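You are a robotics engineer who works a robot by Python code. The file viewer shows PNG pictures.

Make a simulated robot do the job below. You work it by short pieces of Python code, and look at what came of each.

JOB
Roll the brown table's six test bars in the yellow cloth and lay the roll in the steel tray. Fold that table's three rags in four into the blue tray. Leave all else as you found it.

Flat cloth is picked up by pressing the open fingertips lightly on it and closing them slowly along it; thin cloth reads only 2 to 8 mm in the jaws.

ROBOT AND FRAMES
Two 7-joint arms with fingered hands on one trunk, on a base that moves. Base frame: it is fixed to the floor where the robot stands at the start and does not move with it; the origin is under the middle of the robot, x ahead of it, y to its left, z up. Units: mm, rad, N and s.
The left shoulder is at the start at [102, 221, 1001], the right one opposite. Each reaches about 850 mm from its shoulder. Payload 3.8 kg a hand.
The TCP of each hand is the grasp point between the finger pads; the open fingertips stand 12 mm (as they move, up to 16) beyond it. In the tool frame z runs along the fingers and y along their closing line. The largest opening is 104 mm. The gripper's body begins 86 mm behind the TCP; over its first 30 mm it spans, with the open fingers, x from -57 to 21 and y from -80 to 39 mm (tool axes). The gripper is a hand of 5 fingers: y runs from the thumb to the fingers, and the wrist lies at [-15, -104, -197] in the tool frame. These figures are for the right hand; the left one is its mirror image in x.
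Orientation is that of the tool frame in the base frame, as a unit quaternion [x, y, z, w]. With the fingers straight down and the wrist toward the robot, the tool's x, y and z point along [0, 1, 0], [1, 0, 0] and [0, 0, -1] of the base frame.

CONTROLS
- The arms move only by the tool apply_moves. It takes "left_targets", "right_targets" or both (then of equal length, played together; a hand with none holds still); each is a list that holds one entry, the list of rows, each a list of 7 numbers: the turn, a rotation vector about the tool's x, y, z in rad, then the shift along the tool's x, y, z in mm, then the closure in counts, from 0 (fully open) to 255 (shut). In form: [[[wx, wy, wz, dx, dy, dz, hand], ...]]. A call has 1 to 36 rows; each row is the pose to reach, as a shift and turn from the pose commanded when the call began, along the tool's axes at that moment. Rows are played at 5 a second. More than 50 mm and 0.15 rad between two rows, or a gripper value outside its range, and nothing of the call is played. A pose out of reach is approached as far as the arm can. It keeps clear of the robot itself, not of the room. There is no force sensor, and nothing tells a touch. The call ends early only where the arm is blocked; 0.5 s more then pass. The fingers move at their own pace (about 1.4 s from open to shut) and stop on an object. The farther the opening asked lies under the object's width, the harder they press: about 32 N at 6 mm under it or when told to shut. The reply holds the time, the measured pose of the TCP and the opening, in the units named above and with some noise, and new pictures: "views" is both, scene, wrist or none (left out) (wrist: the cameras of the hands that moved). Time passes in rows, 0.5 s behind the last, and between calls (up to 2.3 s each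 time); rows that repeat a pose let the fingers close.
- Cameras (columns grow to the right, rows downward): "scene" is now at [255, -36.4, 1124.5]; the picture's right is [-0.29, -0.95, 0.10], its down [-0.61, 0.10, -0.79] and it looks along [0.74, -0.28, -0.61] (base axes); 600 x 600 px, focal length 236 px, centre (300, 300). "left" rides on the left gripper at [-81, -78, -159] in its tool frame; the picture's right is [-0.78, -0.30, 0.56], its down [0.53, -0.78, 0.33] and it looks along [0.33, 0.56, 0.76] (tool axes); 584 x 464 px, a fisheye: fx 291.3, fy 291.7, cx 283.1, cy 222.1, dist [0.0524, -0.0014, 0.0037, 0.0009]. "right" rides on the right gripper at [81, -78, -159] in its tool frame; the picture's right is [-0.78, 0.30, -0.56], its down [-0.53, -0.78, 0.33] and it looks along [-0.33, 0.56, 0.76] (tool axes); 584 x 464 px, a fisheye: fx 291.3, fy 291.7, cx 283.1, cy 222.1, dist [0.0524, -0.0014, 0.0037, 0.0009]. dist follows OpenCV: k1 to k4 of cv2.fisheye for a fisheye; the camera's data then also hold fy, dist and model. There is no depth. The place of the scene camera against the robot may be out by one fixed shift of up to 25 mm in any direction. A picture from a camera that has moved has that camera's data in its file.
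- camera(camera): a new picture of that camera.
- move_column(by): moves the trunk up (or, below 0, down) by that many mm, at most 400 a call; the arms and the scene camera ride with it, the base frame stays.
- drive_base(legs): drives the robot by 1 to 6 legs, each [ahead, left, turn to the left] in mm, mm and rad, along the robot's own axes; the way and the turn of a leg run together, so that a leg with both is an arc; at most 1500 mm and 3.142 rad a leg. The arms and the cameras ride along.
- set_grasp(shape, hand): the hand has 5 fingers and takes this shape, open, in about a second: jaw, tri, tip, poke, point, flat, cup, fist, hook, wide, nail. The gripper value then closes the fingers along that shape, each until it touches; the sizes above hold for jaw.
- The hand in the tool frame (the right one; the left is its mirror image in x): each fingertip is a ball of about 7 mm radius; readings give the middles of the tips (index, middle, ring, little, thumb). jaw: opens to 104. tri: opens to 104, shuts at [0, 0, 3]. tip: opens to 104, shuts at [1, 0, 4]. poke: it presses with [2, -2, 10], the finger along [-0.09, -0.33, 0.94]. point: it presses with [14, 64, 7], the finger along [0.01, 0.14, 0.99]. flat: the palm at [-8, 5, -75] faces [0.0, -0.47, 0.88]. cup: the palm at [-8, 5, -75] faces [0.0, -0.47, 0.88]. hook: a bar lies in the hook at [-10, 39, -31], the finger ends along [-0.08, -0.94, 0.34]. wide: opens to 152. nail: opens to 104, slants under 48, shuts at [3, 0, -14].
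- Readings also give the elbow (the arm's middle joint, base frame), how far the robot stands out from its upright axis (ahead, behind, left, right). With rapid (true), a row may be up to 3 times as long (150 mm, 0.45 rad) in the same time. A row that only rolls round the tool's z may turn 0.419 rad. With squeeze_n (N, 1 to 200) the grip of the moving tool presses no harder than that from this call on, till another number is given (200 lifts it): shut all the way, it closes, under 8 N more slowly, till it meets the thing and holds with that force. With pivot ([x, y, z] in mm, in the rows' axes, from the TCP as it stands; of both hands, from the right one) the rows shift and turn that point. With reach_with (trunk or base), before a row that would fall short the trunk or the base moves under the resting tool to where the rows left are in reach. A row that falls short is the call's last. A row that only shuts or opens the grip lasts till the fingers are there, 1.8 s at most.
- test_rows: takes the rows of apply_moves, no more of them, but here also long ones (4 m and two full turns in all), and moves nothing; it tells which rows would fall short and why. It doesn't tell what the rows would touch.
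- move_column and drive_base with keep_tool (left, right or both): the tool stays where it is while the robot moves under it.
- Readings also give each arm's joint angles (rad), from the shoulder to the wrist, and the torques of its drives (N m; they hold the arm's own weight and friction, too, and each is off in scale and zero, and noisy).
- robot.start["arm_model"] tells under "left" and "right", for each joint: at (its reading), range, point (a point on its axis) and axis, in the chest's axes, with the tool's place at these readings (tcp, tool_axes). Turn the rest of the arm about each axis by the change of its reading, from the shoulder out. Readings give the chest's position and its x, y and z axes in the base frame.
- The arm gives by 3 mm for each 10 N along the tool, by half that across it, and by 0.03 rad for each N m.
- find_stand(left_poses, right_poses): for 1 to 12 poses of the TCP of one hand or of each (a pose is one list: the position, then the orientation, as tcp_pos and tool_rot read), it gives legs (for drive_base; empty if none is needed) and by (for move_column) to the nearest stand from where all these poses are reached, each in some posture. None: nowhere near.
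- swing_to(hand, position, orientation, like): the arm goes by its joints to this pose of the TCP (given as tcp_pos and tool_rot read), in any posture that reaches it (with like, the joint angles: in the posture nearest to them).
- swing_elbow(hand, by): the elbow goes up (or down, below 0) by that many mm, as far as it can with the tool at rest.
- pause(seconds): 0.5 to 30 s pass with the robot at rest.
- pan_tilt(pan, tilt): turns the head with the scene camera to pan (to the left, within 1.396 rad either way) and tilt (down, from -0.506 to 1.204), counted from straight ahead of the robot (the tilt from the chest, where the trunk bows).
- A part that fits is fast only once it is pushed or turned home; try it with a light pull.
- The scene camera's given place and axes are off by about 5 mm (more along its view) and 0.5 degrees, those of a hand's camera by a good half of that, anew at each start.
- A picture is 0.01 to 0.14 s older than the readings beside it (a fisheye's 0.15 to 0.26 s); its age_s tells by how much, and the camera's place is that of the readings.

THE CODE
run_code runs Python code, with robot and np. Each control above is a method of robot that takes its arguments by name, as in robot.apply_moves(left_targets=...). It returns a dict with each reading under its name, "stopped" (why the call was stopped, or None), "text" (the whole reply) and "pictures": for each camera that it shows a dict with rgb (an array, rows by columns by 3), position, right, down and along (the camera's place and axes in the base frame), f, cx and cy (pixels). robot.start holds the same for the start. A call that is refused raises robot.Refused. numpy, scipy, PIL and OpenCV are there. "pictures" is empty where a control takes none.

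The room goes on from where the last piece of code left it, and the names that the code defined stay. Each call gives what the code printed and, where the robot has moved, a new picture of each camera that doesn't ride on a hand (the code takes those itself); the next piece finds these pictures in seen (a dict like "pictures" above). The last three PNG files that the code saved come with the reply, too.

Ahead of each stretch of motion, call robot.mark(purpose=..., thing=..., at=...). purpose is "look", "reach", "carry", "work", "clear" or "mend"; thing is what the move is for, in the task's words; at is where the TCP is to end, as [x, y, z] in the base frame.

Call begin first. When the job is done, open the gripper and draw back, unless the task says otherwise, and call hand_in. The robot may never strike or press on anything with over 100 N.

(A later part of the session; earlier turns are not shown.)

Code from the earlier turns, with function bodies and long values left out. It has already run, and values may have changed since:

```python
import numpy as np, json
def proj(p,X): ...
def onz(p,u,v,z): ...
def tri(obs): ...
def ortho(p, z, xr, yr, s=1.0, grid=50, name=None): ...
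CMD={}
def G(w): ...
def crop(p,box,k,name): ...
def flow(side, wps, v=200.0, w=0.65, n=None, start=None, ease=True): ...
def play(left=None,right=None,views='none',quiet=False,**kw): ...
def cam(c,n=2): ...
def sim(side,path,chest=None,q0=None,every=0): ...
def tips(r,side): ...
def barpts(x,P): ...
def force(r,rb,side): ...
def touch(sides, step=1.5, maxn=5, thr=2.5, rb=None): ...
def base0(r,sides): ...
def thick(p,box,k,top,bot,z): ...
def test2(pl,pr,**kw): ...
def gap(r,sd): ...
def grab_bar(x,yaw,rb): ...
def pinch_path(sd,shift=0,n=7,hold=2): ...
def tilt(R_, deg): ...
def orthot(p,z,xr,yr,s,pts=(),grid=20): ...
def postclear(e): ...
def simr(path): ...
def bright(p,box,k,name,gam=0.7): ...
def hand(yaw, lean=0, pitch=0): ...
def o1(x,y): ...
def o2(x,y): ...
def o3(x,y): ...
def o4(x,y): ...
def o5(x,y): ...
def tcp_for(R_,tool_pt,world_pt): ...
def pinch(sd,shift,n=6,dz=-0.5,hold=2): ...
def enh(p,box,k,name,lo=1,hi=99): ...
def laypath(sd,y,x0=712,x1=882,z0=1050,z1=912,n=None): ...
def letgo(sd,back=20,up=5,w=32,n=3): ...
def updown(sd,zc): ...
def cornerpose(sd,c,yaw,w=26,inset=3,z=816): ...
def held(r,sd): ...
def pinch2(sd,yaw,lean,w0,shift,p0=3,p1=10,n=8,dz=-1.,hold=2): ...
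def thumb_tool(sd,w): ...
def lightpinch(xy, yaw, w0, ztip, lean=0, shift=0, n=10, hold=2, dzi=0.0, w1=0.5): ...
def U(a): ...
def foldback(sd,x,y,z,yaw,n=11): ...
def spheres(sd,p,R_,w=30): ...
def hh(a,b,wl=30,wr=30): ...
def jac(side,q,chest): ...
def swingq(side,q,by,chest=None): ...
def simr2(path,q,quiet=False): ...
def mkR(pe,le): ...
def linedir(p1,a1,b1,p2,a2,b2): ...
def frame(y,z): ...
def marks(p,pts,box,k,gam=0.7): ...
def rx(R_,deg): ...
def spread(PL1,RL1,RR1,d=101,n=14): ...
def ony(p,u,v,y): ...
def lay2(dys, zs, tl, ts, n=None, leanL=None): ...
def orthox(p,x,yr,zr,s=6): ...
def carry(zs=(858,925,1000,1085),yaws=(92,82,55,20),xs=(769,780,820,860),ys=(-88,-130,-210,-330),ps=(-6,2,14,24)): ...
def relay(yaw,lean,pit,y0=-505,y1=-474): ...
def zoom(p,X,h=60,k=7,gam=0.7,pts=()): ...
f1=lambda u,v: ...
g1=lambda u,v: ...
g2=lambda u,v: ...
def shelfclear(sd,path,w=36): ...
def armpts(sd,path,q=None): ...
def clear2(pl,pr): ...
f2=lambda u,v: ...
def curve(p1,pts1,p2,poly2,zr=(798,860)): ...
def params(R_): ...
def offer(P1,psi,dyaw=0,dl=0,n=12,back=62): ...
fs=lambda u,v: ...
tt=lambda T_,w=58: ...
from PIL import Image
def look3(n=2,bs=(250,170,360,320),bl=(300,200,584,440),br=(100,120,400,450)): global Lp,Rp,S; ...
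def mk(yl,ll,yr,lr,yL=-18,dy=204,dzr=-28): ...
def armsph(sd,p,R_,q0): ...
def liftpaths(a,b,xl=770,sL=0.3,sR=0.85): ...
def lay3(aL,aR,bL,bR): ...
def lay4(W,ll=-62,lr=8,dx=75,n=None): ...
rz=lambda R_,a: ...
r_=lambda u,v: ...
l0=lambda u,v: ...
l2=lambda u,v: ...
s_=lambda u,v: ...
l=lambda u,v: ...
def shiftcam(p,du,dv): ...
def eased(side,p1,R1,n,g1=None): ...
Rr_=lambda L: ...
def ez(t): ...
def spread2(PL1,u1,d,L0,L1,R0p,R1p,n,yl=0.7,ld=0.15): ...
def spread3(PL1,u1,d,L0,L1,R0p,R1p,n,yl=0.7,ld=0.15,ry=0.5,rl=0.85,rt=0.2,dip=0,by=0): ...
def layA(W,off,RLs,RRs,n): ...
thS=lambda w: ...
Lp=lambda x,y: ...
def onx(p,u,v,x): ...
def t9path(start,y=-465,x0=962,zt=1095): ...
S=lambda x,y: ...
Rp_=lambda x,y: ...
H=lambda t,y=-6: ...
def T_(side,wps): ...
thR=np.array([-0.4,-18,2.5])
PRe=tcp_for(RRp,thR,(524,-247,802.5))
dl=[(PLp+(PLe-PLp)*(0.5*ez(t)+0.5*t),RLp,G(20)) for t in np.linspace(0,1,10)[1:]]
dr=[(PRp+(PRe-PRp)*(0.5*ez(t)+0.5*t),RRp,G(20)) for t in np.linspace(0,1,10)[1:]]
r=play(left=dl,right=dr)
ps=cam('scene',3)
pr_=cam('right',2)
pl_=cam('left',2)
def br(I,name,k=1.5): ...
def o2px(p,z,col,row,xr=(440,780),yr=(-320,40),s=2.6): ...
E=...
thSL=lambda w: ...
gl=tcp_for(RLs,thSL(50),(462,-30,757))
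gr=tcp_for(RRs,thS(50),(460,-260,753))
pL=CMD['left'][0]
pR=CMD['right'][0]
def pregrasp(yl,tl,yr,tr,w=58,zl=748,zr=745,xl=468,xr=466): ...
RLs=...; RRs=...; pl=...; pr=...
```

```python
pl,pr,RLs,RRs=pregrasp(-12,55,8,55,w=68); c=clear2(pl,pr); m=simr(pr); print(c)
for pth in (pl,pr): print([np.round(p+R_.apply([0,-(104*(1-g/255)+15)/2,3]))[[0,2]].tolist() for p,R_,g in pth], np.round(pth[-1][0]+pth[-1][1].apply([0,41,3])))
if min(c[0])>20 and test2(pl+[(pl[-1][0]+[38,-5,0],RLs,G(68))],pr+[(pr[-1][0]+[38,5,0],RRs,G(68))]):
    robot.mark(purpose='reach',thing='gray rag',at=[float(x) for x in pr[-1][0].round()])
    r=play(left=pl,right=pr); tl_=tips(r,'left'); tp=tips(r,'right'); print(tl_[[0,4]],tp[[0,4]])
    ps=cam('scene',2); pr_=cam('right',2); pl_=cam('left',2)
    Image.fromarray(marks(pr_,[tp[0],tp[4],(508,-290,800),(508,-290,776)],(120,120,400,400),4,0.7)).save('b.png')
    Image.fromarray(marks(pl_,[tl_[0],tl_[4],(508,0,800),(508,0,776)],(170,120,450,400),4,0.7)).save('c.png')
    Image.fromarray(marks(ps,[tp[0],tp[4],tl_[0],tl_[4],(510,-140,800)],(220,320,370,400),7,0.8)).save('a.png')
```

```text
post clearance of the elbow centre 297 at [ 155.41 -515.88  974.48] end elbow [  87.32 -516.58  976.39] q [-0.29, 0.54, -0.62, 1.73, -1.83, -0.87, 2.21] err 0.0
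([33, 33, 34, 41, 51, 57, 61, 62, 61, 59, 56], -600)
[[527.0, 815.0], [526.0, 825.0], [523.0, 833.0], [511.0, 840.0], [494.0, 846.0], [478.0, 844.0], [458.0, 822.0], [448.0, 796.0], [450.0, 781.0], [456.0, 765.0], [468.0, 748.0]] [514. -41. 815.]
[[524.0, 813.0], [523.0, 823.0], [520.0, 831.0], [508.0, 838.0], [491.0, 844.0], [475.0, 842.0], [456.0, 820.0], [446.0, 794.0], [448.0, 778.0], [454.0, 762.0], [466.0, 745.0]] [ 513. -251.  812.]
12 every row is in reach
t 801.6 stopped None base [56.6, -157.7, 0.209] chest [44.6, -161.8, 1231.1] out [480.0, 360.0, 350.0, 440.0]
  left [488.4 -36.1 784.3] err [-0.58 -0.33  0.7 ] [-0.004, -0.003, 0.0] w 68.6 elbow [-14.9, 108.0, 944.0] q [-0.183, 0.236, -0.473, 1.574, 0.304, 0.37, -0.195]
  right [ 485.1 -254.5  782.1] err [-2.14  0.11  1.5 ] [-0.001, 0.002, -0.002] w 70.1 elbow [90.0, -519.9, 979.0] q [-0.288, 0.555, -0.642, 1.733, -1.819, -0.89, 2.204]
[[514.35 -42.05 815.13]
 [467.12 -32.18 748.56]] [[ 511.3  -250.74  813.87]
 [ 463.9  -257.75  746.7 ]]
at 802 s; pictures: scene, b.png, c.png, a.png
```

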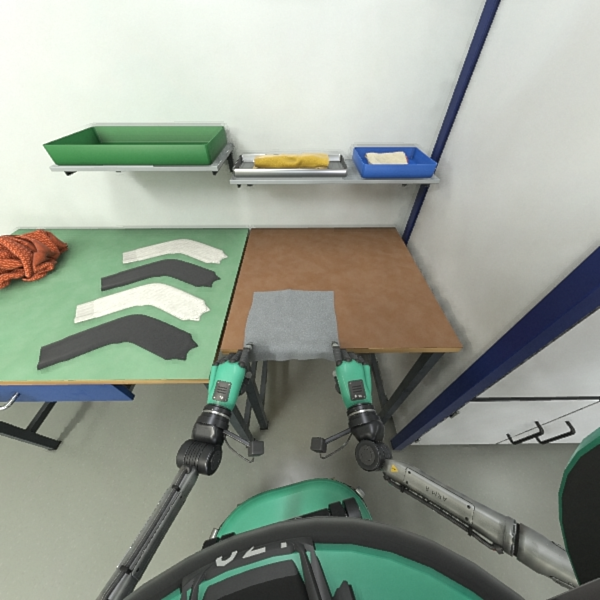

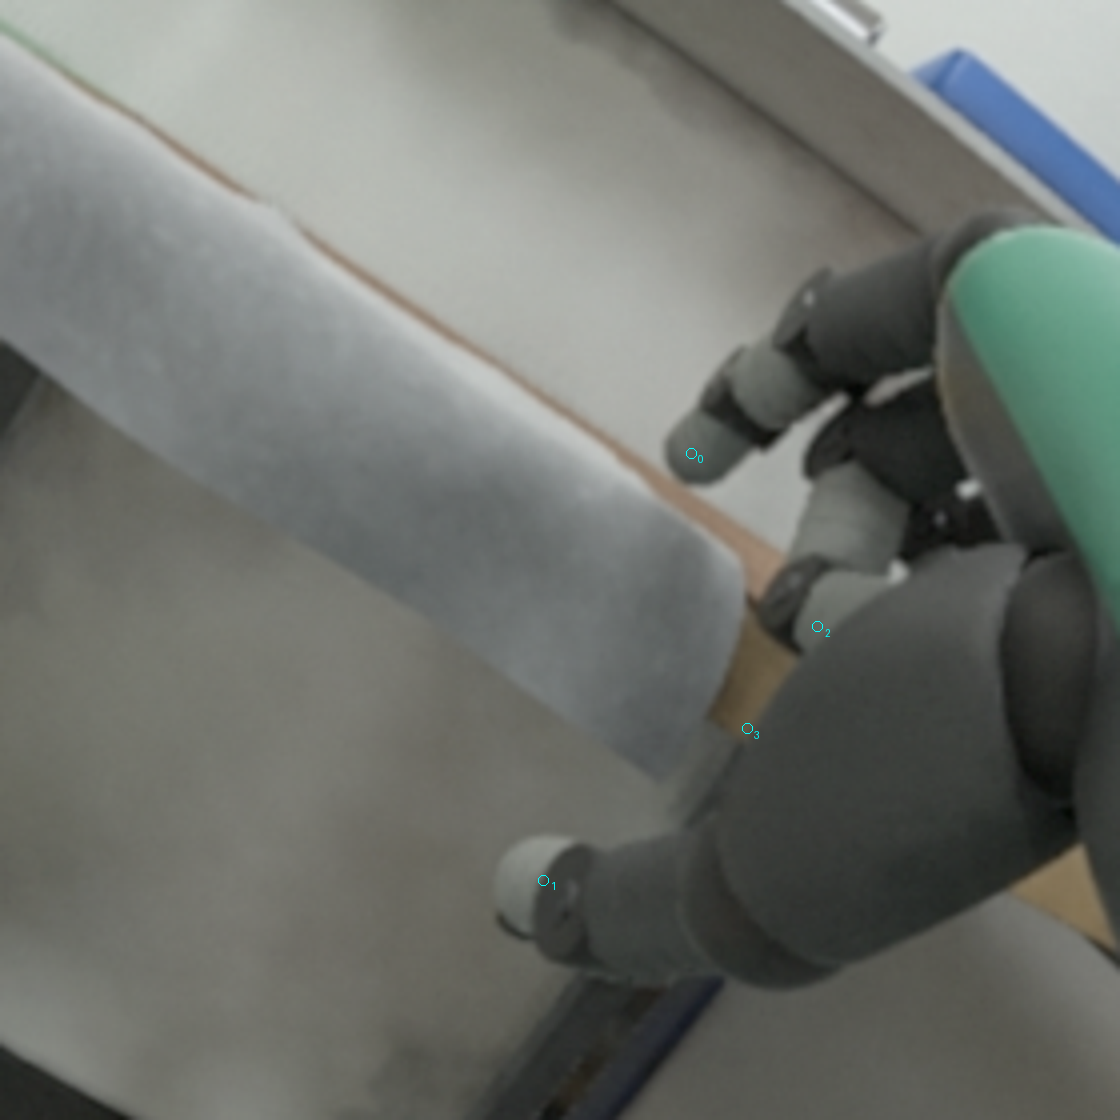

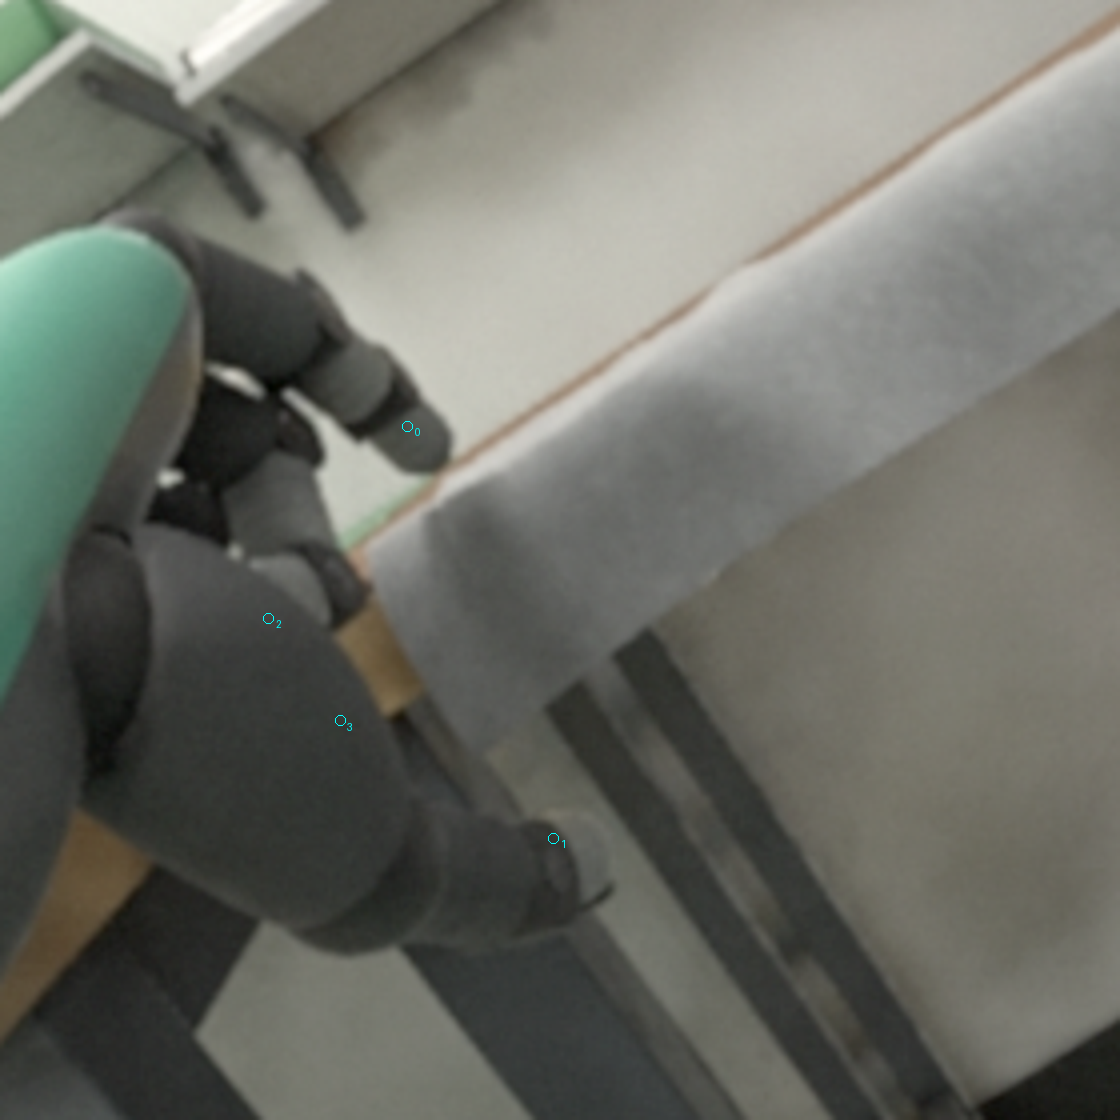

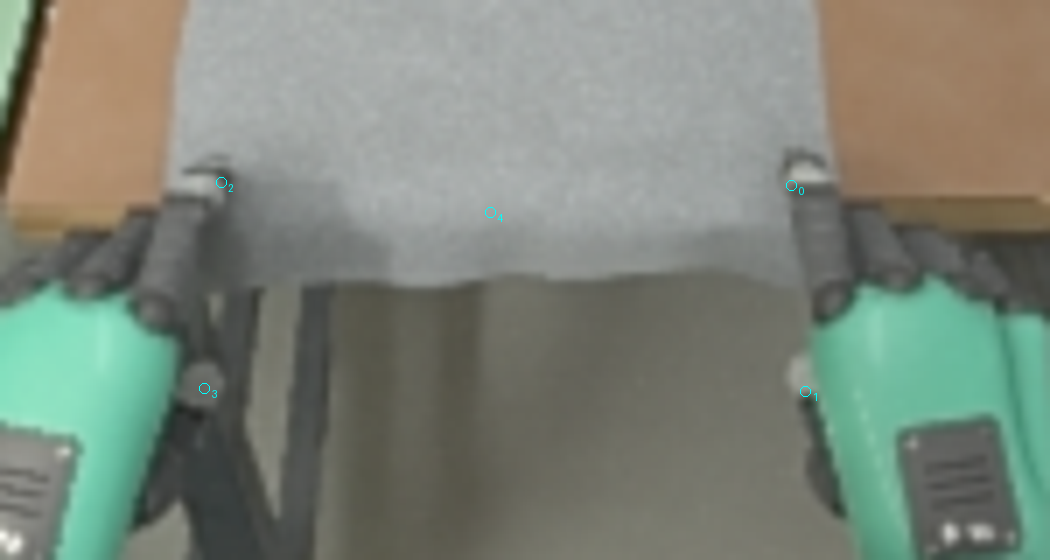

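```python
pr2_=shiftcam(pr_,0.5,-0.3); pl2=shiftcam(pl_,3.2,3.0)
Rp_=lambda x,y:(120+x/4-.37,120+y/4-.37); Lp=lambda x,y:(170+x/4-.37,120+y/4-.37)
for x in (492,500,508):
    print(x,'R corner',onx(pr2_,*Rp_(660,780),x).round(0),'edge',onx(pr2_,*Rp_(545,700),x).round(0),'side',onx(pr2_,*Rp_(735,640),x).round(0),'| L corner',onx(pl2,*Lp(475,758),x).round(0),'edge',onx(pl2,*Lp(580,680),x).round(0),'side',onx(pl2,*Lp(395,630),x).round(0))
for x in (504,508,512):
    print(x,'R top',onx(pr2_,*Rp_(747,597),x).round(0),'under',onx(pr2_,*Rp_(710,718),x).round(0),'| L top',onx(pl2,*Lp(372,590),x).round(0),'under',onx(pl2,*Lp(425,695),x).round(0))
S=lambda x,y:(220+x/7-.43,320+y/7-.43)
for nm,d in (('R',(1.7,-1.6)),('L',(-0.8,-0.5))):
    q=shiftcam(ps,*d); print(nm,[onz(q,*S(*uv),z).round(0) for uv,z in (((900,200),797 if nm=='R' else 800),((60,205),797 if nm=='R' else 800),((770,285),762),((240,287),762))])
```

```text
492 R corner [ 492. -275.  762.] edge [ 492. -249.  764.] side [ 492. -271.  791.] | L corner [492. -22. 763.] edge [492. -45. 765.] side [492. -23. 790.]
500 R corner [ 500. -278.  760.] edge [ 500. -251.  762.] side [ 500. -274.  790.] | L corner [500. -19. 761.] edge [500. -44. 763.] side [500. -21. 789.]
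508 R corner [ 508. -281.  758.] edge [ 508. -253.  760.] side [ 508. -277.  789.] | L corner [508. -17. 759.] edge [508. -42. 761.] side [508. -19. 788.]
504 R top [ 504. -273.  797.] under [ 504. -281.  774.] | L top [504. -20. 797.] under [504. -17. 775.]
508 R top [ 508. -274.  797.] under [ 508. -282.  774.] | L top [508. -19. 797.] under [508. -16. 775.]
512 R top [ 512. -276.  797.] under [ 512. -284.  773.] | L top [512. -18. 796.] under [512. -15. 774.]
R [array([ 510., -289.,  797.]), array([512.,  24., 797.]), array([ 495., -242.,  762.]), array([497., -39., 762.])]
L [array([ 511., -295.,  800.]), array([513.,  17., 800.]), array([ 498., -249.,  762.]), array([500., -46., 762.])]
at 802 s; pictures: none, as the robot has not moved
```

```python
TW=[((492,746.5),68,0.3),((514,747),68,0.35),((514,757),57,0.25),((503,763),51,0.25),((497,775),37,0.3),((491,790),17,0.35),((485,800),1,0.35)]
pr=flow('right',[dict(p=tcp_for(RRs,thS(w),(x+1.5,-257,z-1.2)),R=RRs,g=G(w),t=t) for (x,z),w,t in TW],n=13)
pl=flow('left',[dict(p=tcp_for(RLs,thSL(w),(x+1.5,-38,z-0.5)),R=RLs,g=G(w),t=t) for (x,z),w,t in TW],n=13)
pr+=[(pr[-1][0],RRs,255)]*2; pl+=[(pl[-1][0],RLs,255)]*2
print(min(clear2(pl,pr)[0]))
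if test2(pl,pr):
    robot.mark(purpose='reach',thing='gray rag',at=[float(x) for x in pr[-1][0].round()])
    r=play(left=pl,right=pr,squeeze_n=14); print(held(r,'left'),held(r,'right'),np.array(r['left_fingertips'])[[0,4]],np.array(r['right_fingertips'])[[0,4]])
    ps=cam('scene',2); pr_=cam('right',2); pl_=cam('left',2); enh(pr_,(150,170,380,380),4,'b.png'); enh(pl_,(190,170,420,380),4,'c.png'); crop(ps,(220,280,370,390),7,'a.png')
```

```text
48
15 every row is in reach
t 805.4 stopped None base [56.6, -157.7, 0.209] chest [45.1, -161.8, 1231.1] out [460.0, 360.0, 350.0, 450.0]
  left [488.2 -39.1 808.4] err [-0.48 -0.33  0.74] [-0.001, -0.003, 0.001] w 0.0 elbow [-25.1, 105.1, 944.9] q [-0.222, 0.229, -0.449, 1.677, 0.297, 0.291, -0.213]
  right [ 487.7 -256.3  807.5] err [-1.02 -0.02  0.54] [0.0, 0.0, -0.002] w 0.0 elbow [85.7, -530.0, 986.0] q [-0.323, 0.588, -0.607, 1.84, -1.756, -0.862, 2.124]
15.9 13.3 [[ -1.6   5.8   4.3]
 [ -0.7 -10.1   4.7]] [[ 2.4  4.2  4.1]
 [-0.9 -9.1  4.8]]
at 807 s; pictures: scene, b.png, c.png, a.png
```

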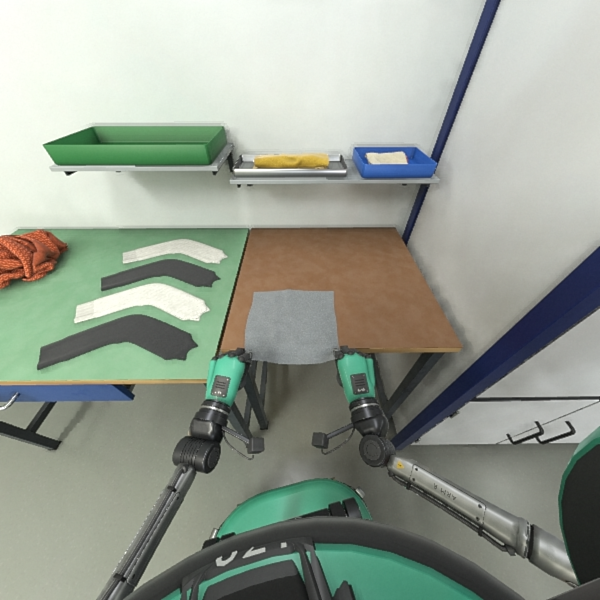

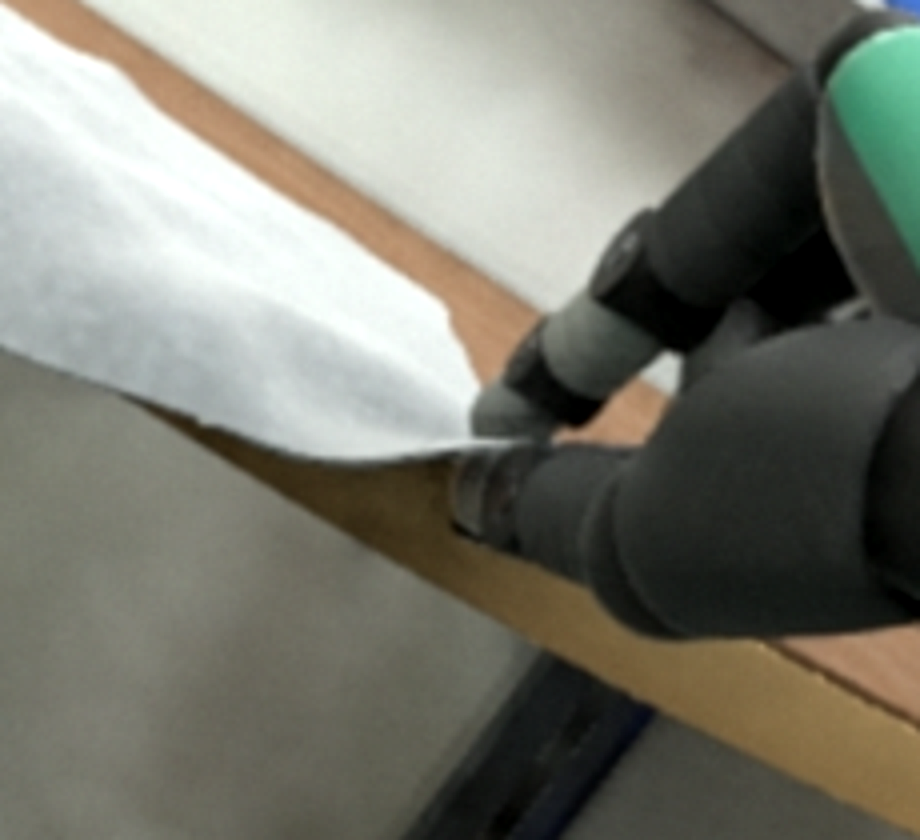

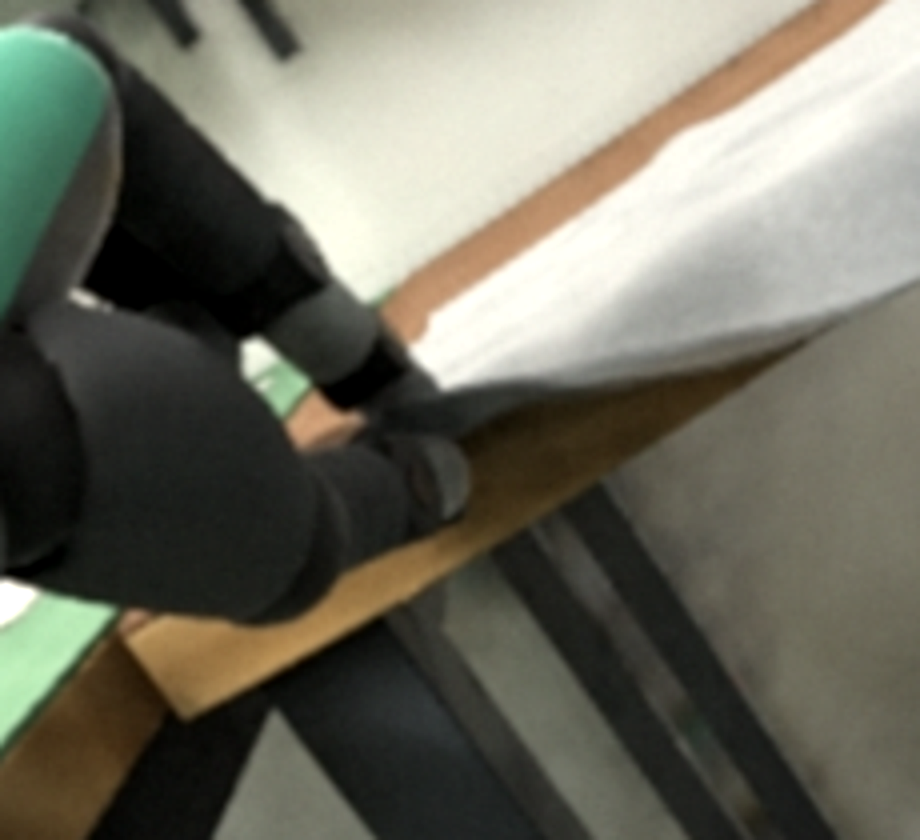

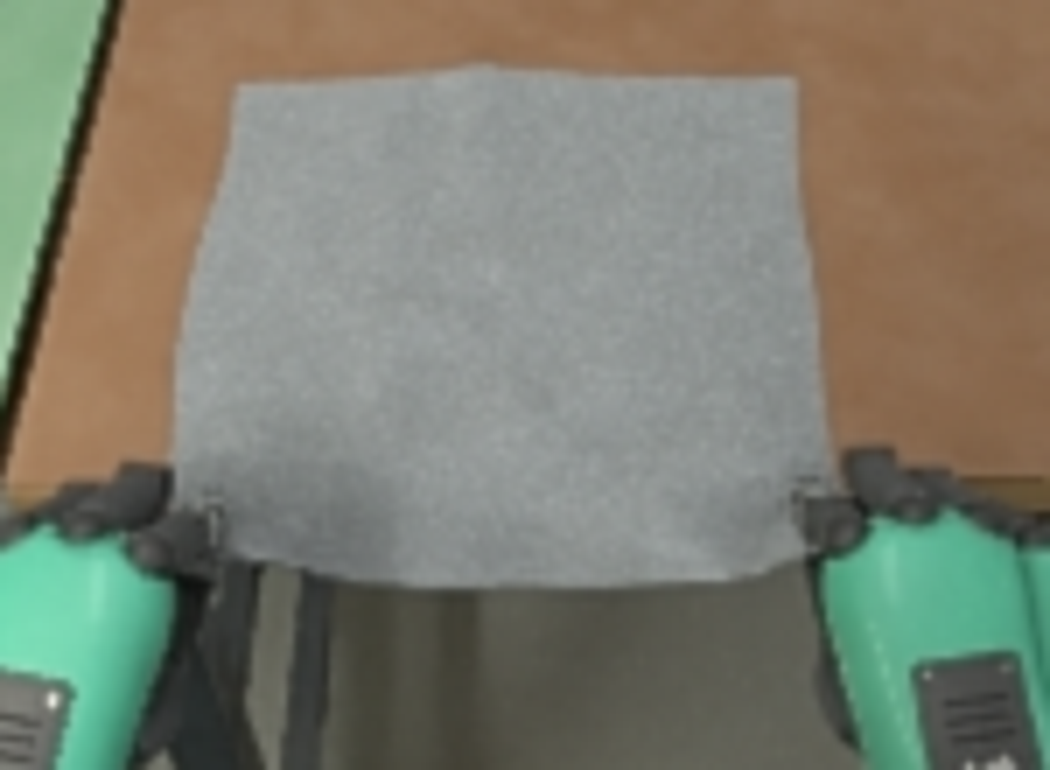

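```python
FW=[(497,845,-6),(530,888,-20),(590,910,-38),(650,893,-52),(688,858,-57),(701,830,-57)]
pl=flow('left',[dict(p=(x,-37,z),R=tilt(RLs,d)) for x,z,d in FW],v=130,w=0.55,n=16)
pr=flow('right',[dict(p=(x,-258.5,z-1),R=tilt(RRs,d)) for x,z,d in FW],v=130,w=0.55,n=16)
def sweep(start,fw,up,w,dt,n=3):
    p,R_,g=start; return [(p+np.array([fw,0,up])*t,tilt(R_,dt*t),255+(G(w)-255)*t) for t in np.linspace(0,1,n+1)[1:]]
sl=sweep(pl[-1],27,3,33,8); sr=sweep(pr[-1],27,3,33,8)
m=simr(pr+sr); sim('left',pl+sl); c=clear2(pl+sl,pr+sr); print(c)
if m>105 and min(c[0])>12 and test2(pl+sl,pr+sr):
    robot.mark(purpose='work',thing='gray rag',at=[701,-258,829])
    r=play(left=pl,right=pr); print(held(r,'left'),held(r,'right'))
    ps=cam('scene',2); pr_=cam('right',2); pl_=cam('left',2); enh(pr_,(0,100,450,464),2,'b.png'); enh(pl_,(134,100,584,464),2,'c.png'); crop(ps,(220,250,370,360),7,'a.png')
```

```text
post clearance of the elbow centre 189 at [ 297.43 -489.84 1021.06] end elbow [ 314.73 -457.1  1019.7 ] q [0.64, 0.48, -0.56, 1.31, 0.38, -0.91, 0.58] err 0.0
left end elbow [ 284.59   39.47 1068.27] wrist [ 608.73   23.7  1012.21] q [0.93, -0.24, -0.07, 0.6, 0.17, -0.75, -0.16] worst 0.1 min-y elbow [139.38  21.17 955.76]
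([57, 58, 58, 58, 58, 58, 58, 58, 58, 58, 58, 58, 58, 58, 58, 58, 58, 58, 58], -615)
19 every row is in reach
t 813.7 stopped None base [56.6, -157.8, 0.209] chest [45.1, -161.8, 1231.0] out [710.0, 360.0, 350.0, 420.0]
  left [700.3 -37.  830.7] err [-0.7  0.   0.7] [-0.002, 0.002, 0.003] w 0.0 elbow [284.9, 80.9, 1068.0] q [0.97, -0.047, -0.614, 0.695, 0.552, -0.881, 0.113]
  right [ 700.  -257.7  829.8] err [-1.   0.8  0.8] [-0.001, 0.0, -0.003] w 0.0 elbow [314.9, -460.8, 1021.0] q [0.644, 0.497, -0.553, 1.347, 0.475, -1.066, 0.555]
14.5 13.3
at 816 s; pictures: scene, b.png, c.png, a.png
```

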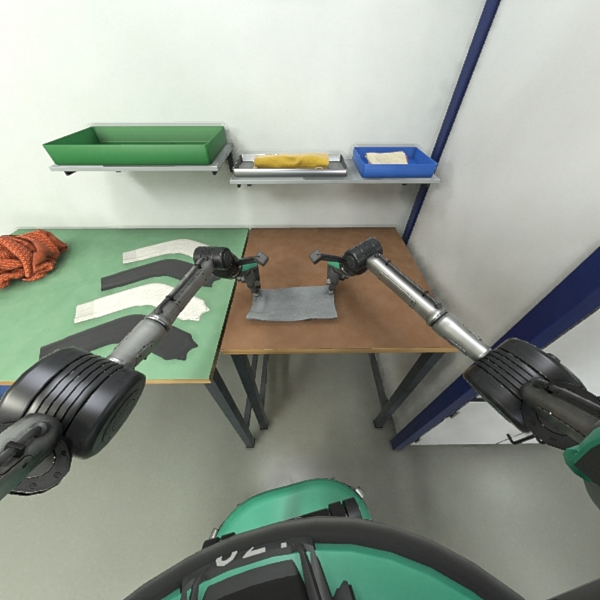

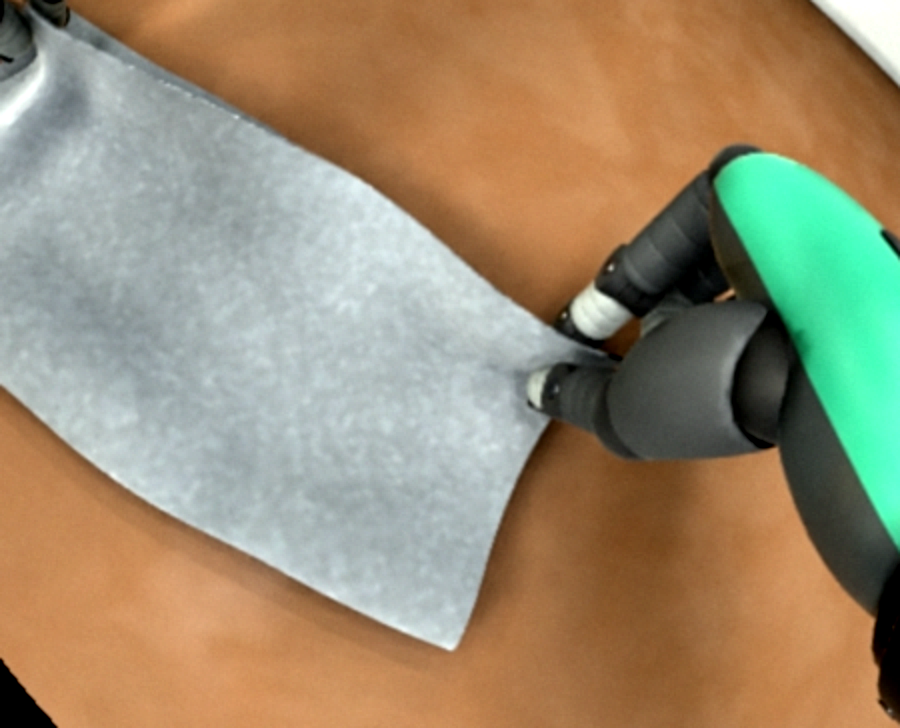

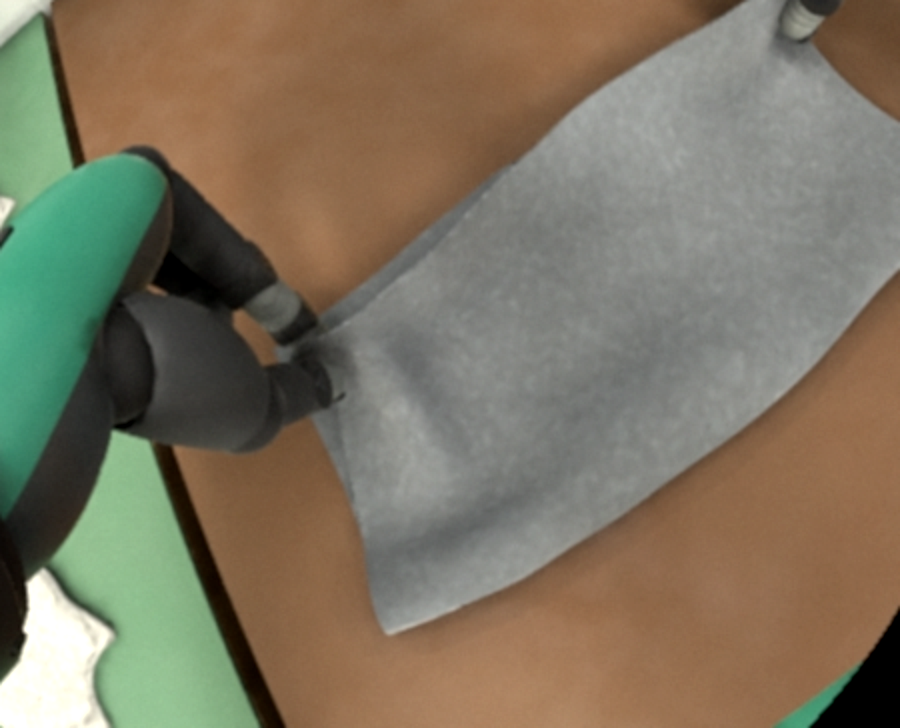

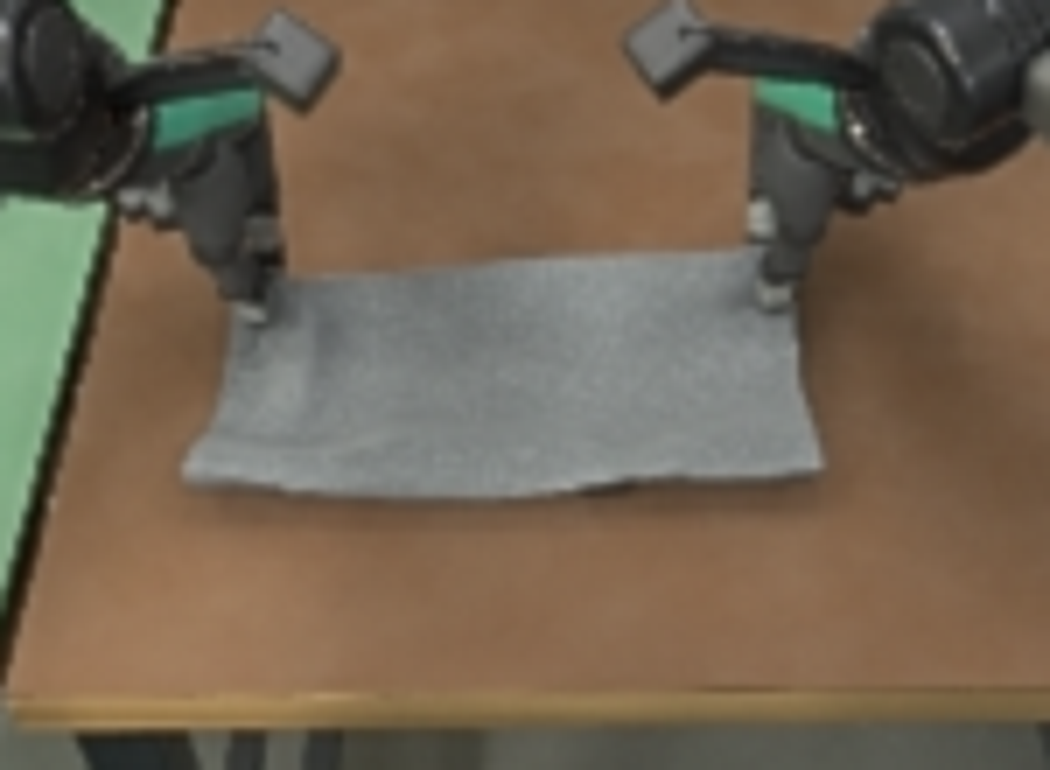

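```python
sl=sweep(tuple(CMD['left']),27,3,33,8); sr=sweep(tuple(CMD['right']),27,3,33,8)
sl+=flow('left',[dict(p=sl[-1][0]+[0,2,32],t=0.35),dict(p=(660,60,920),R=hand(-25,3,15)),dict(p=(560,150,950),R=hand(-35,0,15),g=G(40))],v=200,start=sl[-1],n=11)
sr+=flow('right',[dict(p=sr[-1][0]+[0,0,32],t=0.35),dict(p=(700,-200,890),R=hand(2,-2,16),g=G(20))],v=120,start=sr[-1],n=9)
m=simr(sr); c=clear2(sl,sr); print(c); sim('left',sl)
if m>105 and min(c[0])>12 and test2(sl,sr):
    robot.mark(purpose='clear',thing='gray rag',at=[700,-200,890])
    r=play(left=sl,right=sr)
    ps=cam('scene',2); pr_=cam('right',2)
    br(ortho(ps,803,(560,780),(-320,40),3,50),'a.png'); br(ortho(pr_,802,(560,780),(-320,40),3,50),'b.png')
```

```text
post clearance of the elbow centre 196 at [ 316.63 -463.77 1024.24] end elbow [ 301.66 -441.59 1003.13] q [0.58, 0.42, -0.61, 1.59, -0.0, -1.09, 0.85] err 0.0
([58, 58, 58, 59, 60, 71, 98, 129, 158, 176, 188, 186, 196, 208], -523)
left end elbow [ 124.81  266.25 1034.82] wrist [ 444.17  249.42 1113.46] q [0.51, 0.71, -0.31, 1.67, 1.24, -1.07, -0.54] worst 0.1 min-y elbow [ 289.24   74.12 1074.14]
14 every row is in reach
t 822.1 stopped None base [56.6, -157.7, 0.209] chest [45.5, -161.5, 1230.4] out [660.0, 360.0, 510.0, 400.0]
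  left [559.1 151.1 951.4] err [-0.9  1.1  1.4] [-0.0, -0.001, -0.001] w 40.7 elbow [120.0, 297.9, 1071.1] q [0.607, 0.873, -0.52, 1.682, 1.381, -0.922, -0.485]
  right [ 699.  -199.5  890.8] err [-1.   0.5  0.8] [0.003, -0.0, 0.004] w 22.8 elbow [301.2, -440.1, 1001.0] q [0.576, 0.417, -0.602, 1.599, -0.003, -1.103, 0.843]
at 822 s; pictures: scene, a.png, b.png
```

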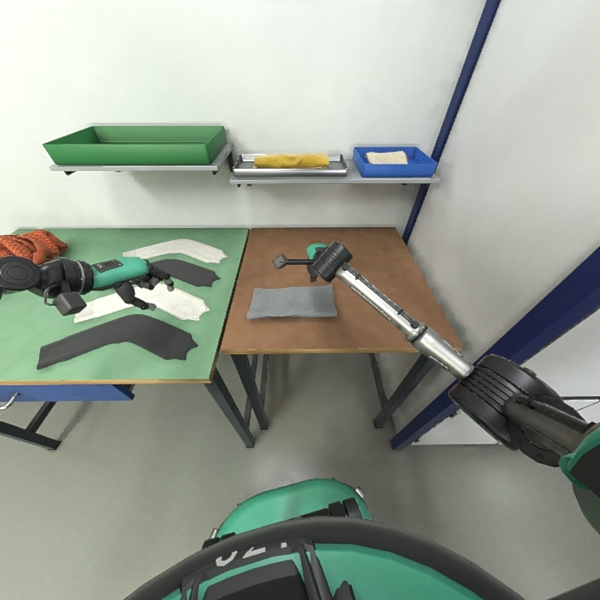

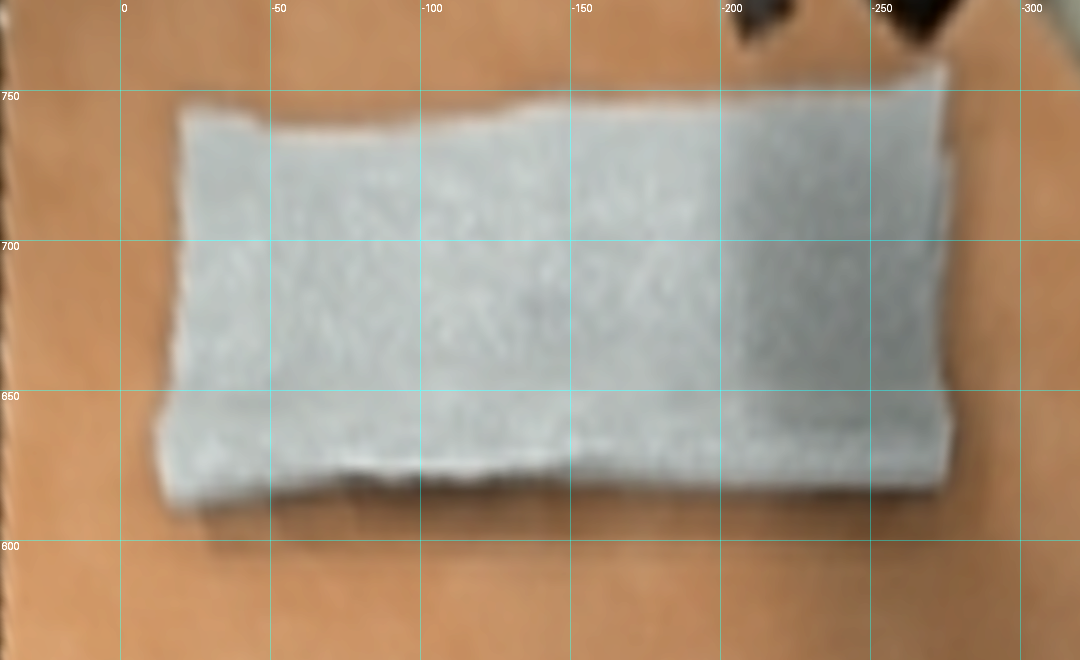

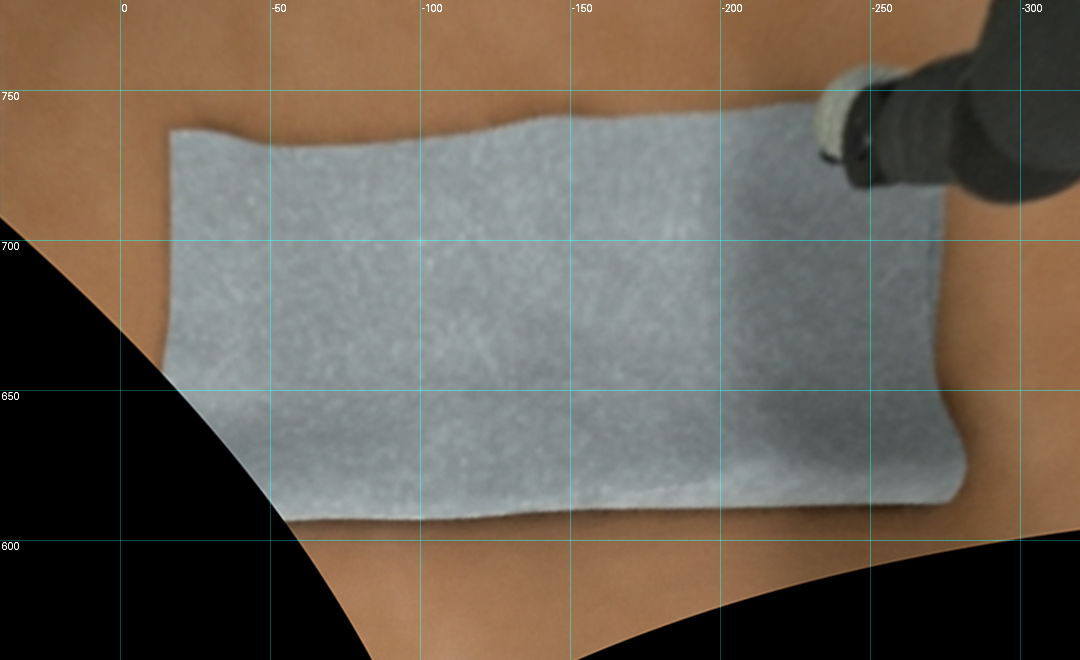

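```python
def tract(P,th0,L=160):
    th=np.radians(th0); out=[]
    for a,b in zip(P[:-1],P[1:]):
        for k in range(10):
            d=(b-a)/10; u=np.array([np.cos(th),np.sin(th)]); n=np.array([-u[1],u[0]]); th-=(d@n)/L
        u=np.array([np.cos(th),np.sin(th)]); n=np.array([-u[1],u[0]]); dd=(b-a)/np.linalg.norm(b-a)
        out.append((*b.round(),round(np.degrees(th)),round(np.degrees(np.arcsin(dd@u))),round(min((b-50*u+s*63*n)[0] for s in (1,-1)))))
    return out
KP=np.array([(670,-66),(622,-86),(580,-123),(552,-170),(536,-220),(526,-268)],float)
from scipy.interpolate import CubicSpline
s=np.r_[0,np.cumsum(np.linalg.norm(np.diff(KP,axis=0),axis=1))]; cs=CubicSpline(s,KP)
P=cs(s[-1]*np.array([0.5*ez(t)+0.5*t for t in np.linspace(0,1,15)]))
for o in tract(P,-88): print([float(x) for x in o])
```

```text
[659.0, -69.0, -84.0, 9.0, 591.0]
[645.0, -74.0, -79.0, 9.0, 573.0]
[629.0, -82.0, -73.0, 8.0, 554.0]
[612.0, -93.0, -66.0, 8.0, 534.0]
[595.0, -107.0, -58.0, 8.0, 515.0]
[580.0, -123.0, -50.0, 7.0, 499.0]
[566.0, -143.0, -42.0, 6.0, 487.0]
[555.0, -164.0, -33.0, 5.0, 479.0]
[546.0, -185.0, -25.0, 3.0, 474.0]
[540.0, -206.0, -17.0, 0.0, 473.0]
[535.0, -225.0, -10.0, -4.0, 475.0]
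[531.0, -242.0, -4.0, -8.0, 477.0]
[528.0, -257.0, 1.0, -13.0, 477.0]
[526.0, -268.0, 5.0, -16.0, 470.0]
at 822 s; pictures: none, as the robot has not moved
```

```python
KP=np.array([(670,-66),(622,-86),(580,-123),(552,-170),(537,-215),(525,-251)],float)
s=np.r_[0,np.cumsum(np.linalg.norm(np.diff(KP,axis=0),axis=1))]; cs=CubicSpline(s,KP)
P=cs(s[-1]*np.array([0.5*ez(t)+0.5*t for t in np.linspace(0,1,14)])); print(tract(P,-88)[-1])
RA=hand(2,0,20); zc=805.3
P0=tcp_for(RA,thR,(670,-66,zc))
pa=flow('right',[dict(p=P0+[2,-12,30],R=RA,g=G(20)),dict(p=P0,t=0.6)],v=170)
pb=[(tcp_for(RA,thR,(x,y,zc-0.8*i/12)),RA,G(20)) for i,(x,y) in enumerate(P[1:])]
pl=[tuple(CMD['left'])]; m=simr(pa+pb); c=clear2(pl,pa+pb); print(c)
if m>105 and min(c[0])>15 and test2(pl,pa+pb):
    robot.mark(purpose='reach',thing='gray rag',at=[float(x) for x in P0.round()])
    r=play(right=pa); give=r['right_tcp_pos'][2]-CMD['right'][0][2]; print(tips(r,'right')[4],give)
    if give>2.0:
        robot.mark(purpose='work',thing='gray rag',at=[float(x) for x in pb[-1][0].round()])
        r=play(right=pb)
        ps=cam('scene',2); pr_=cam('right',2)
        br(ortho(ps,803,(440,780),(-380,-120),3,50),'a.png'); br(ortho(pr_,802,(440,780),(-380,-120),3,50),'b.png')
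```

```text
(np.float64(525.0), np.float64(-251.0), 0, -20, 474)
post clearance of the elbow centre 250 at [ 304.42 -408.11  996.39] end elbow [ 185.39 -537.47  993.67] q [0.06, 0.71, -0.67, 2.04, -0.38, -1.06, 1.22] err 0.0
([162, 125, 100, 88, 84, 82, 83, 90, 101, 116, 135, 157, 180, 204, 221, 238, 256, 271, 284, 294], -597)
20 every row is in reach
t 824.0 stopped None base [56.6, -157.7, 0.207] chest [44.7, -161.7, 1231.3] out [670.0, 360.0, 510.0, 360.0]
  right [684.3 -64.6 815.9] err [-1.74  0.44  2.09] [0.001, 0.0, 0.003] w 22.8 elbow [301.9, -330.8, 996.0] q [0.648, 0.058, -0.798, 1.161, -0.417, -0.979, 1.136]
[668.91 -64.88 808.18] 2.094405868173226
t 827.1 stopped None base [56.6, -157.7, 0.209] chest [44.5, -161.5, 1231.2] out [600.0, 360.0, 510.0, 480.0]
  right [ 539.7 -248.5  816. ] err [-1.34  1.54  2.99] [-0.002, 0.006, 0.003] w 20.5 elbow [183.9, -537.0, 994.0] q [0.058, 0.7, -0.663, 2.047, -0.375, -1.061, 1.22]
at 828 s; pictures: scene, a.png, b.png
```

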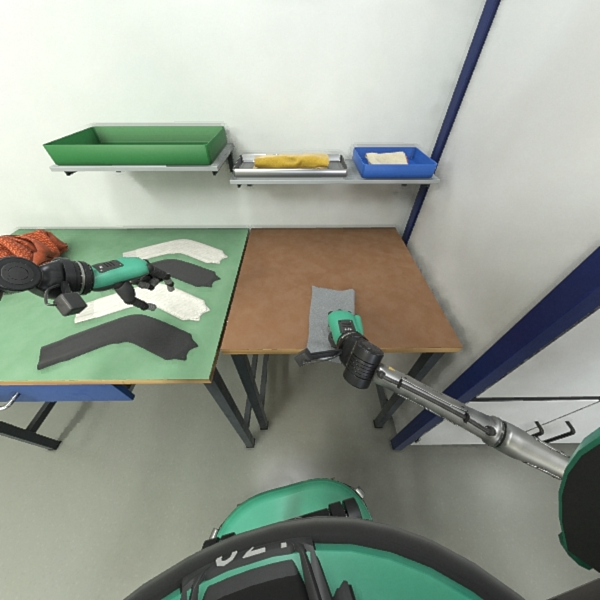

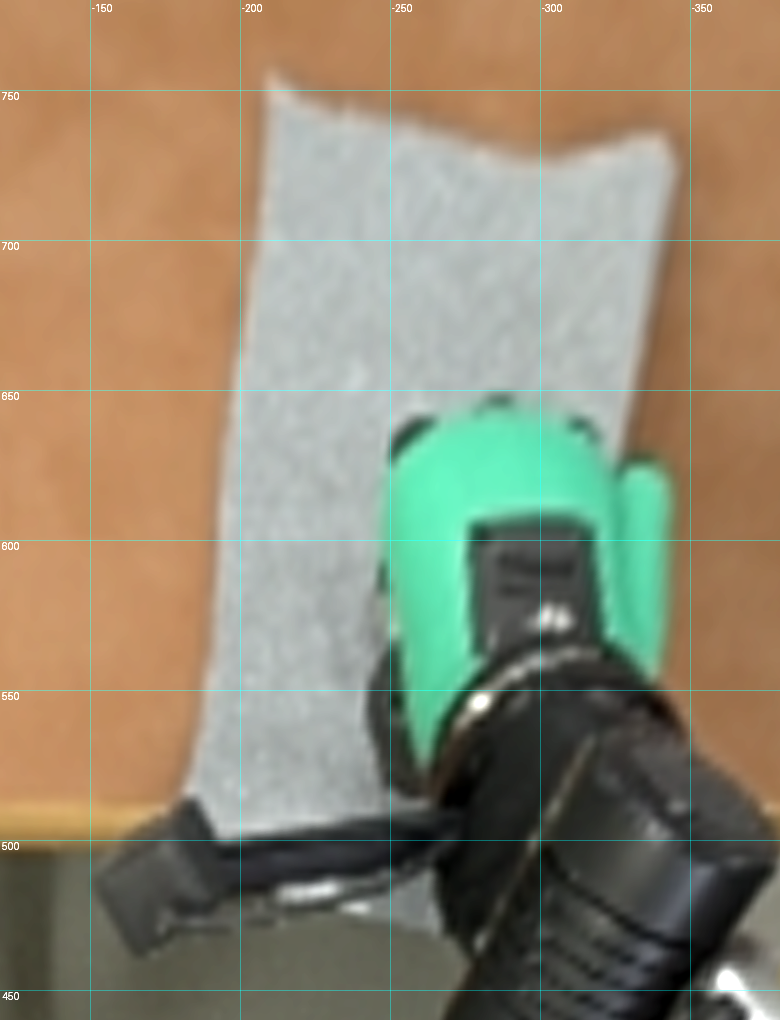

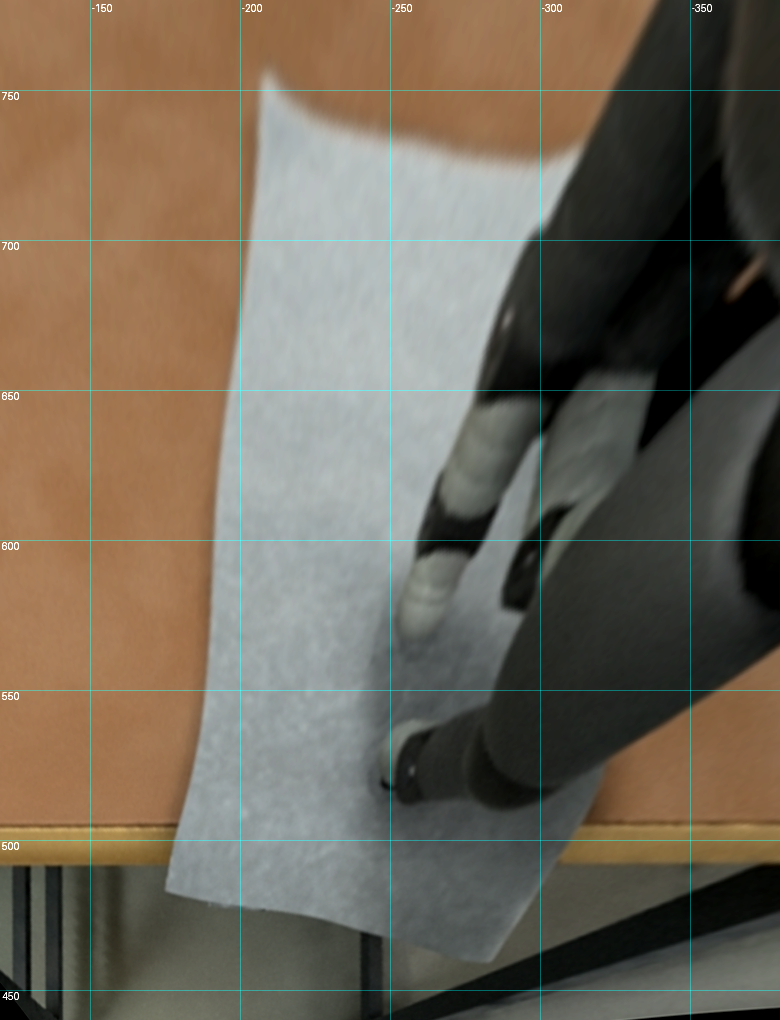

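```python
ps=cam('scene',3); pr=cam('right',3); pl=cam('left',2)
Image.fromarray(ps['rgb']).resize((1000,1000),Image.LANCZOS).save('a.png')
Image.fromarray(pr['rgb']).resize((1168,928),Image.LANCZOS).save('b.png')
I=ortho(ps,803,(430,830),(-450,-50),2.2,50,'c.png')
print(ps['position'],pr['position'])
```

```text
[ 181.63 -159.51 1332.93] [ 411.4  -172.17  940.48]
at 828 s; pictures: a.png, b.png, c.png
```

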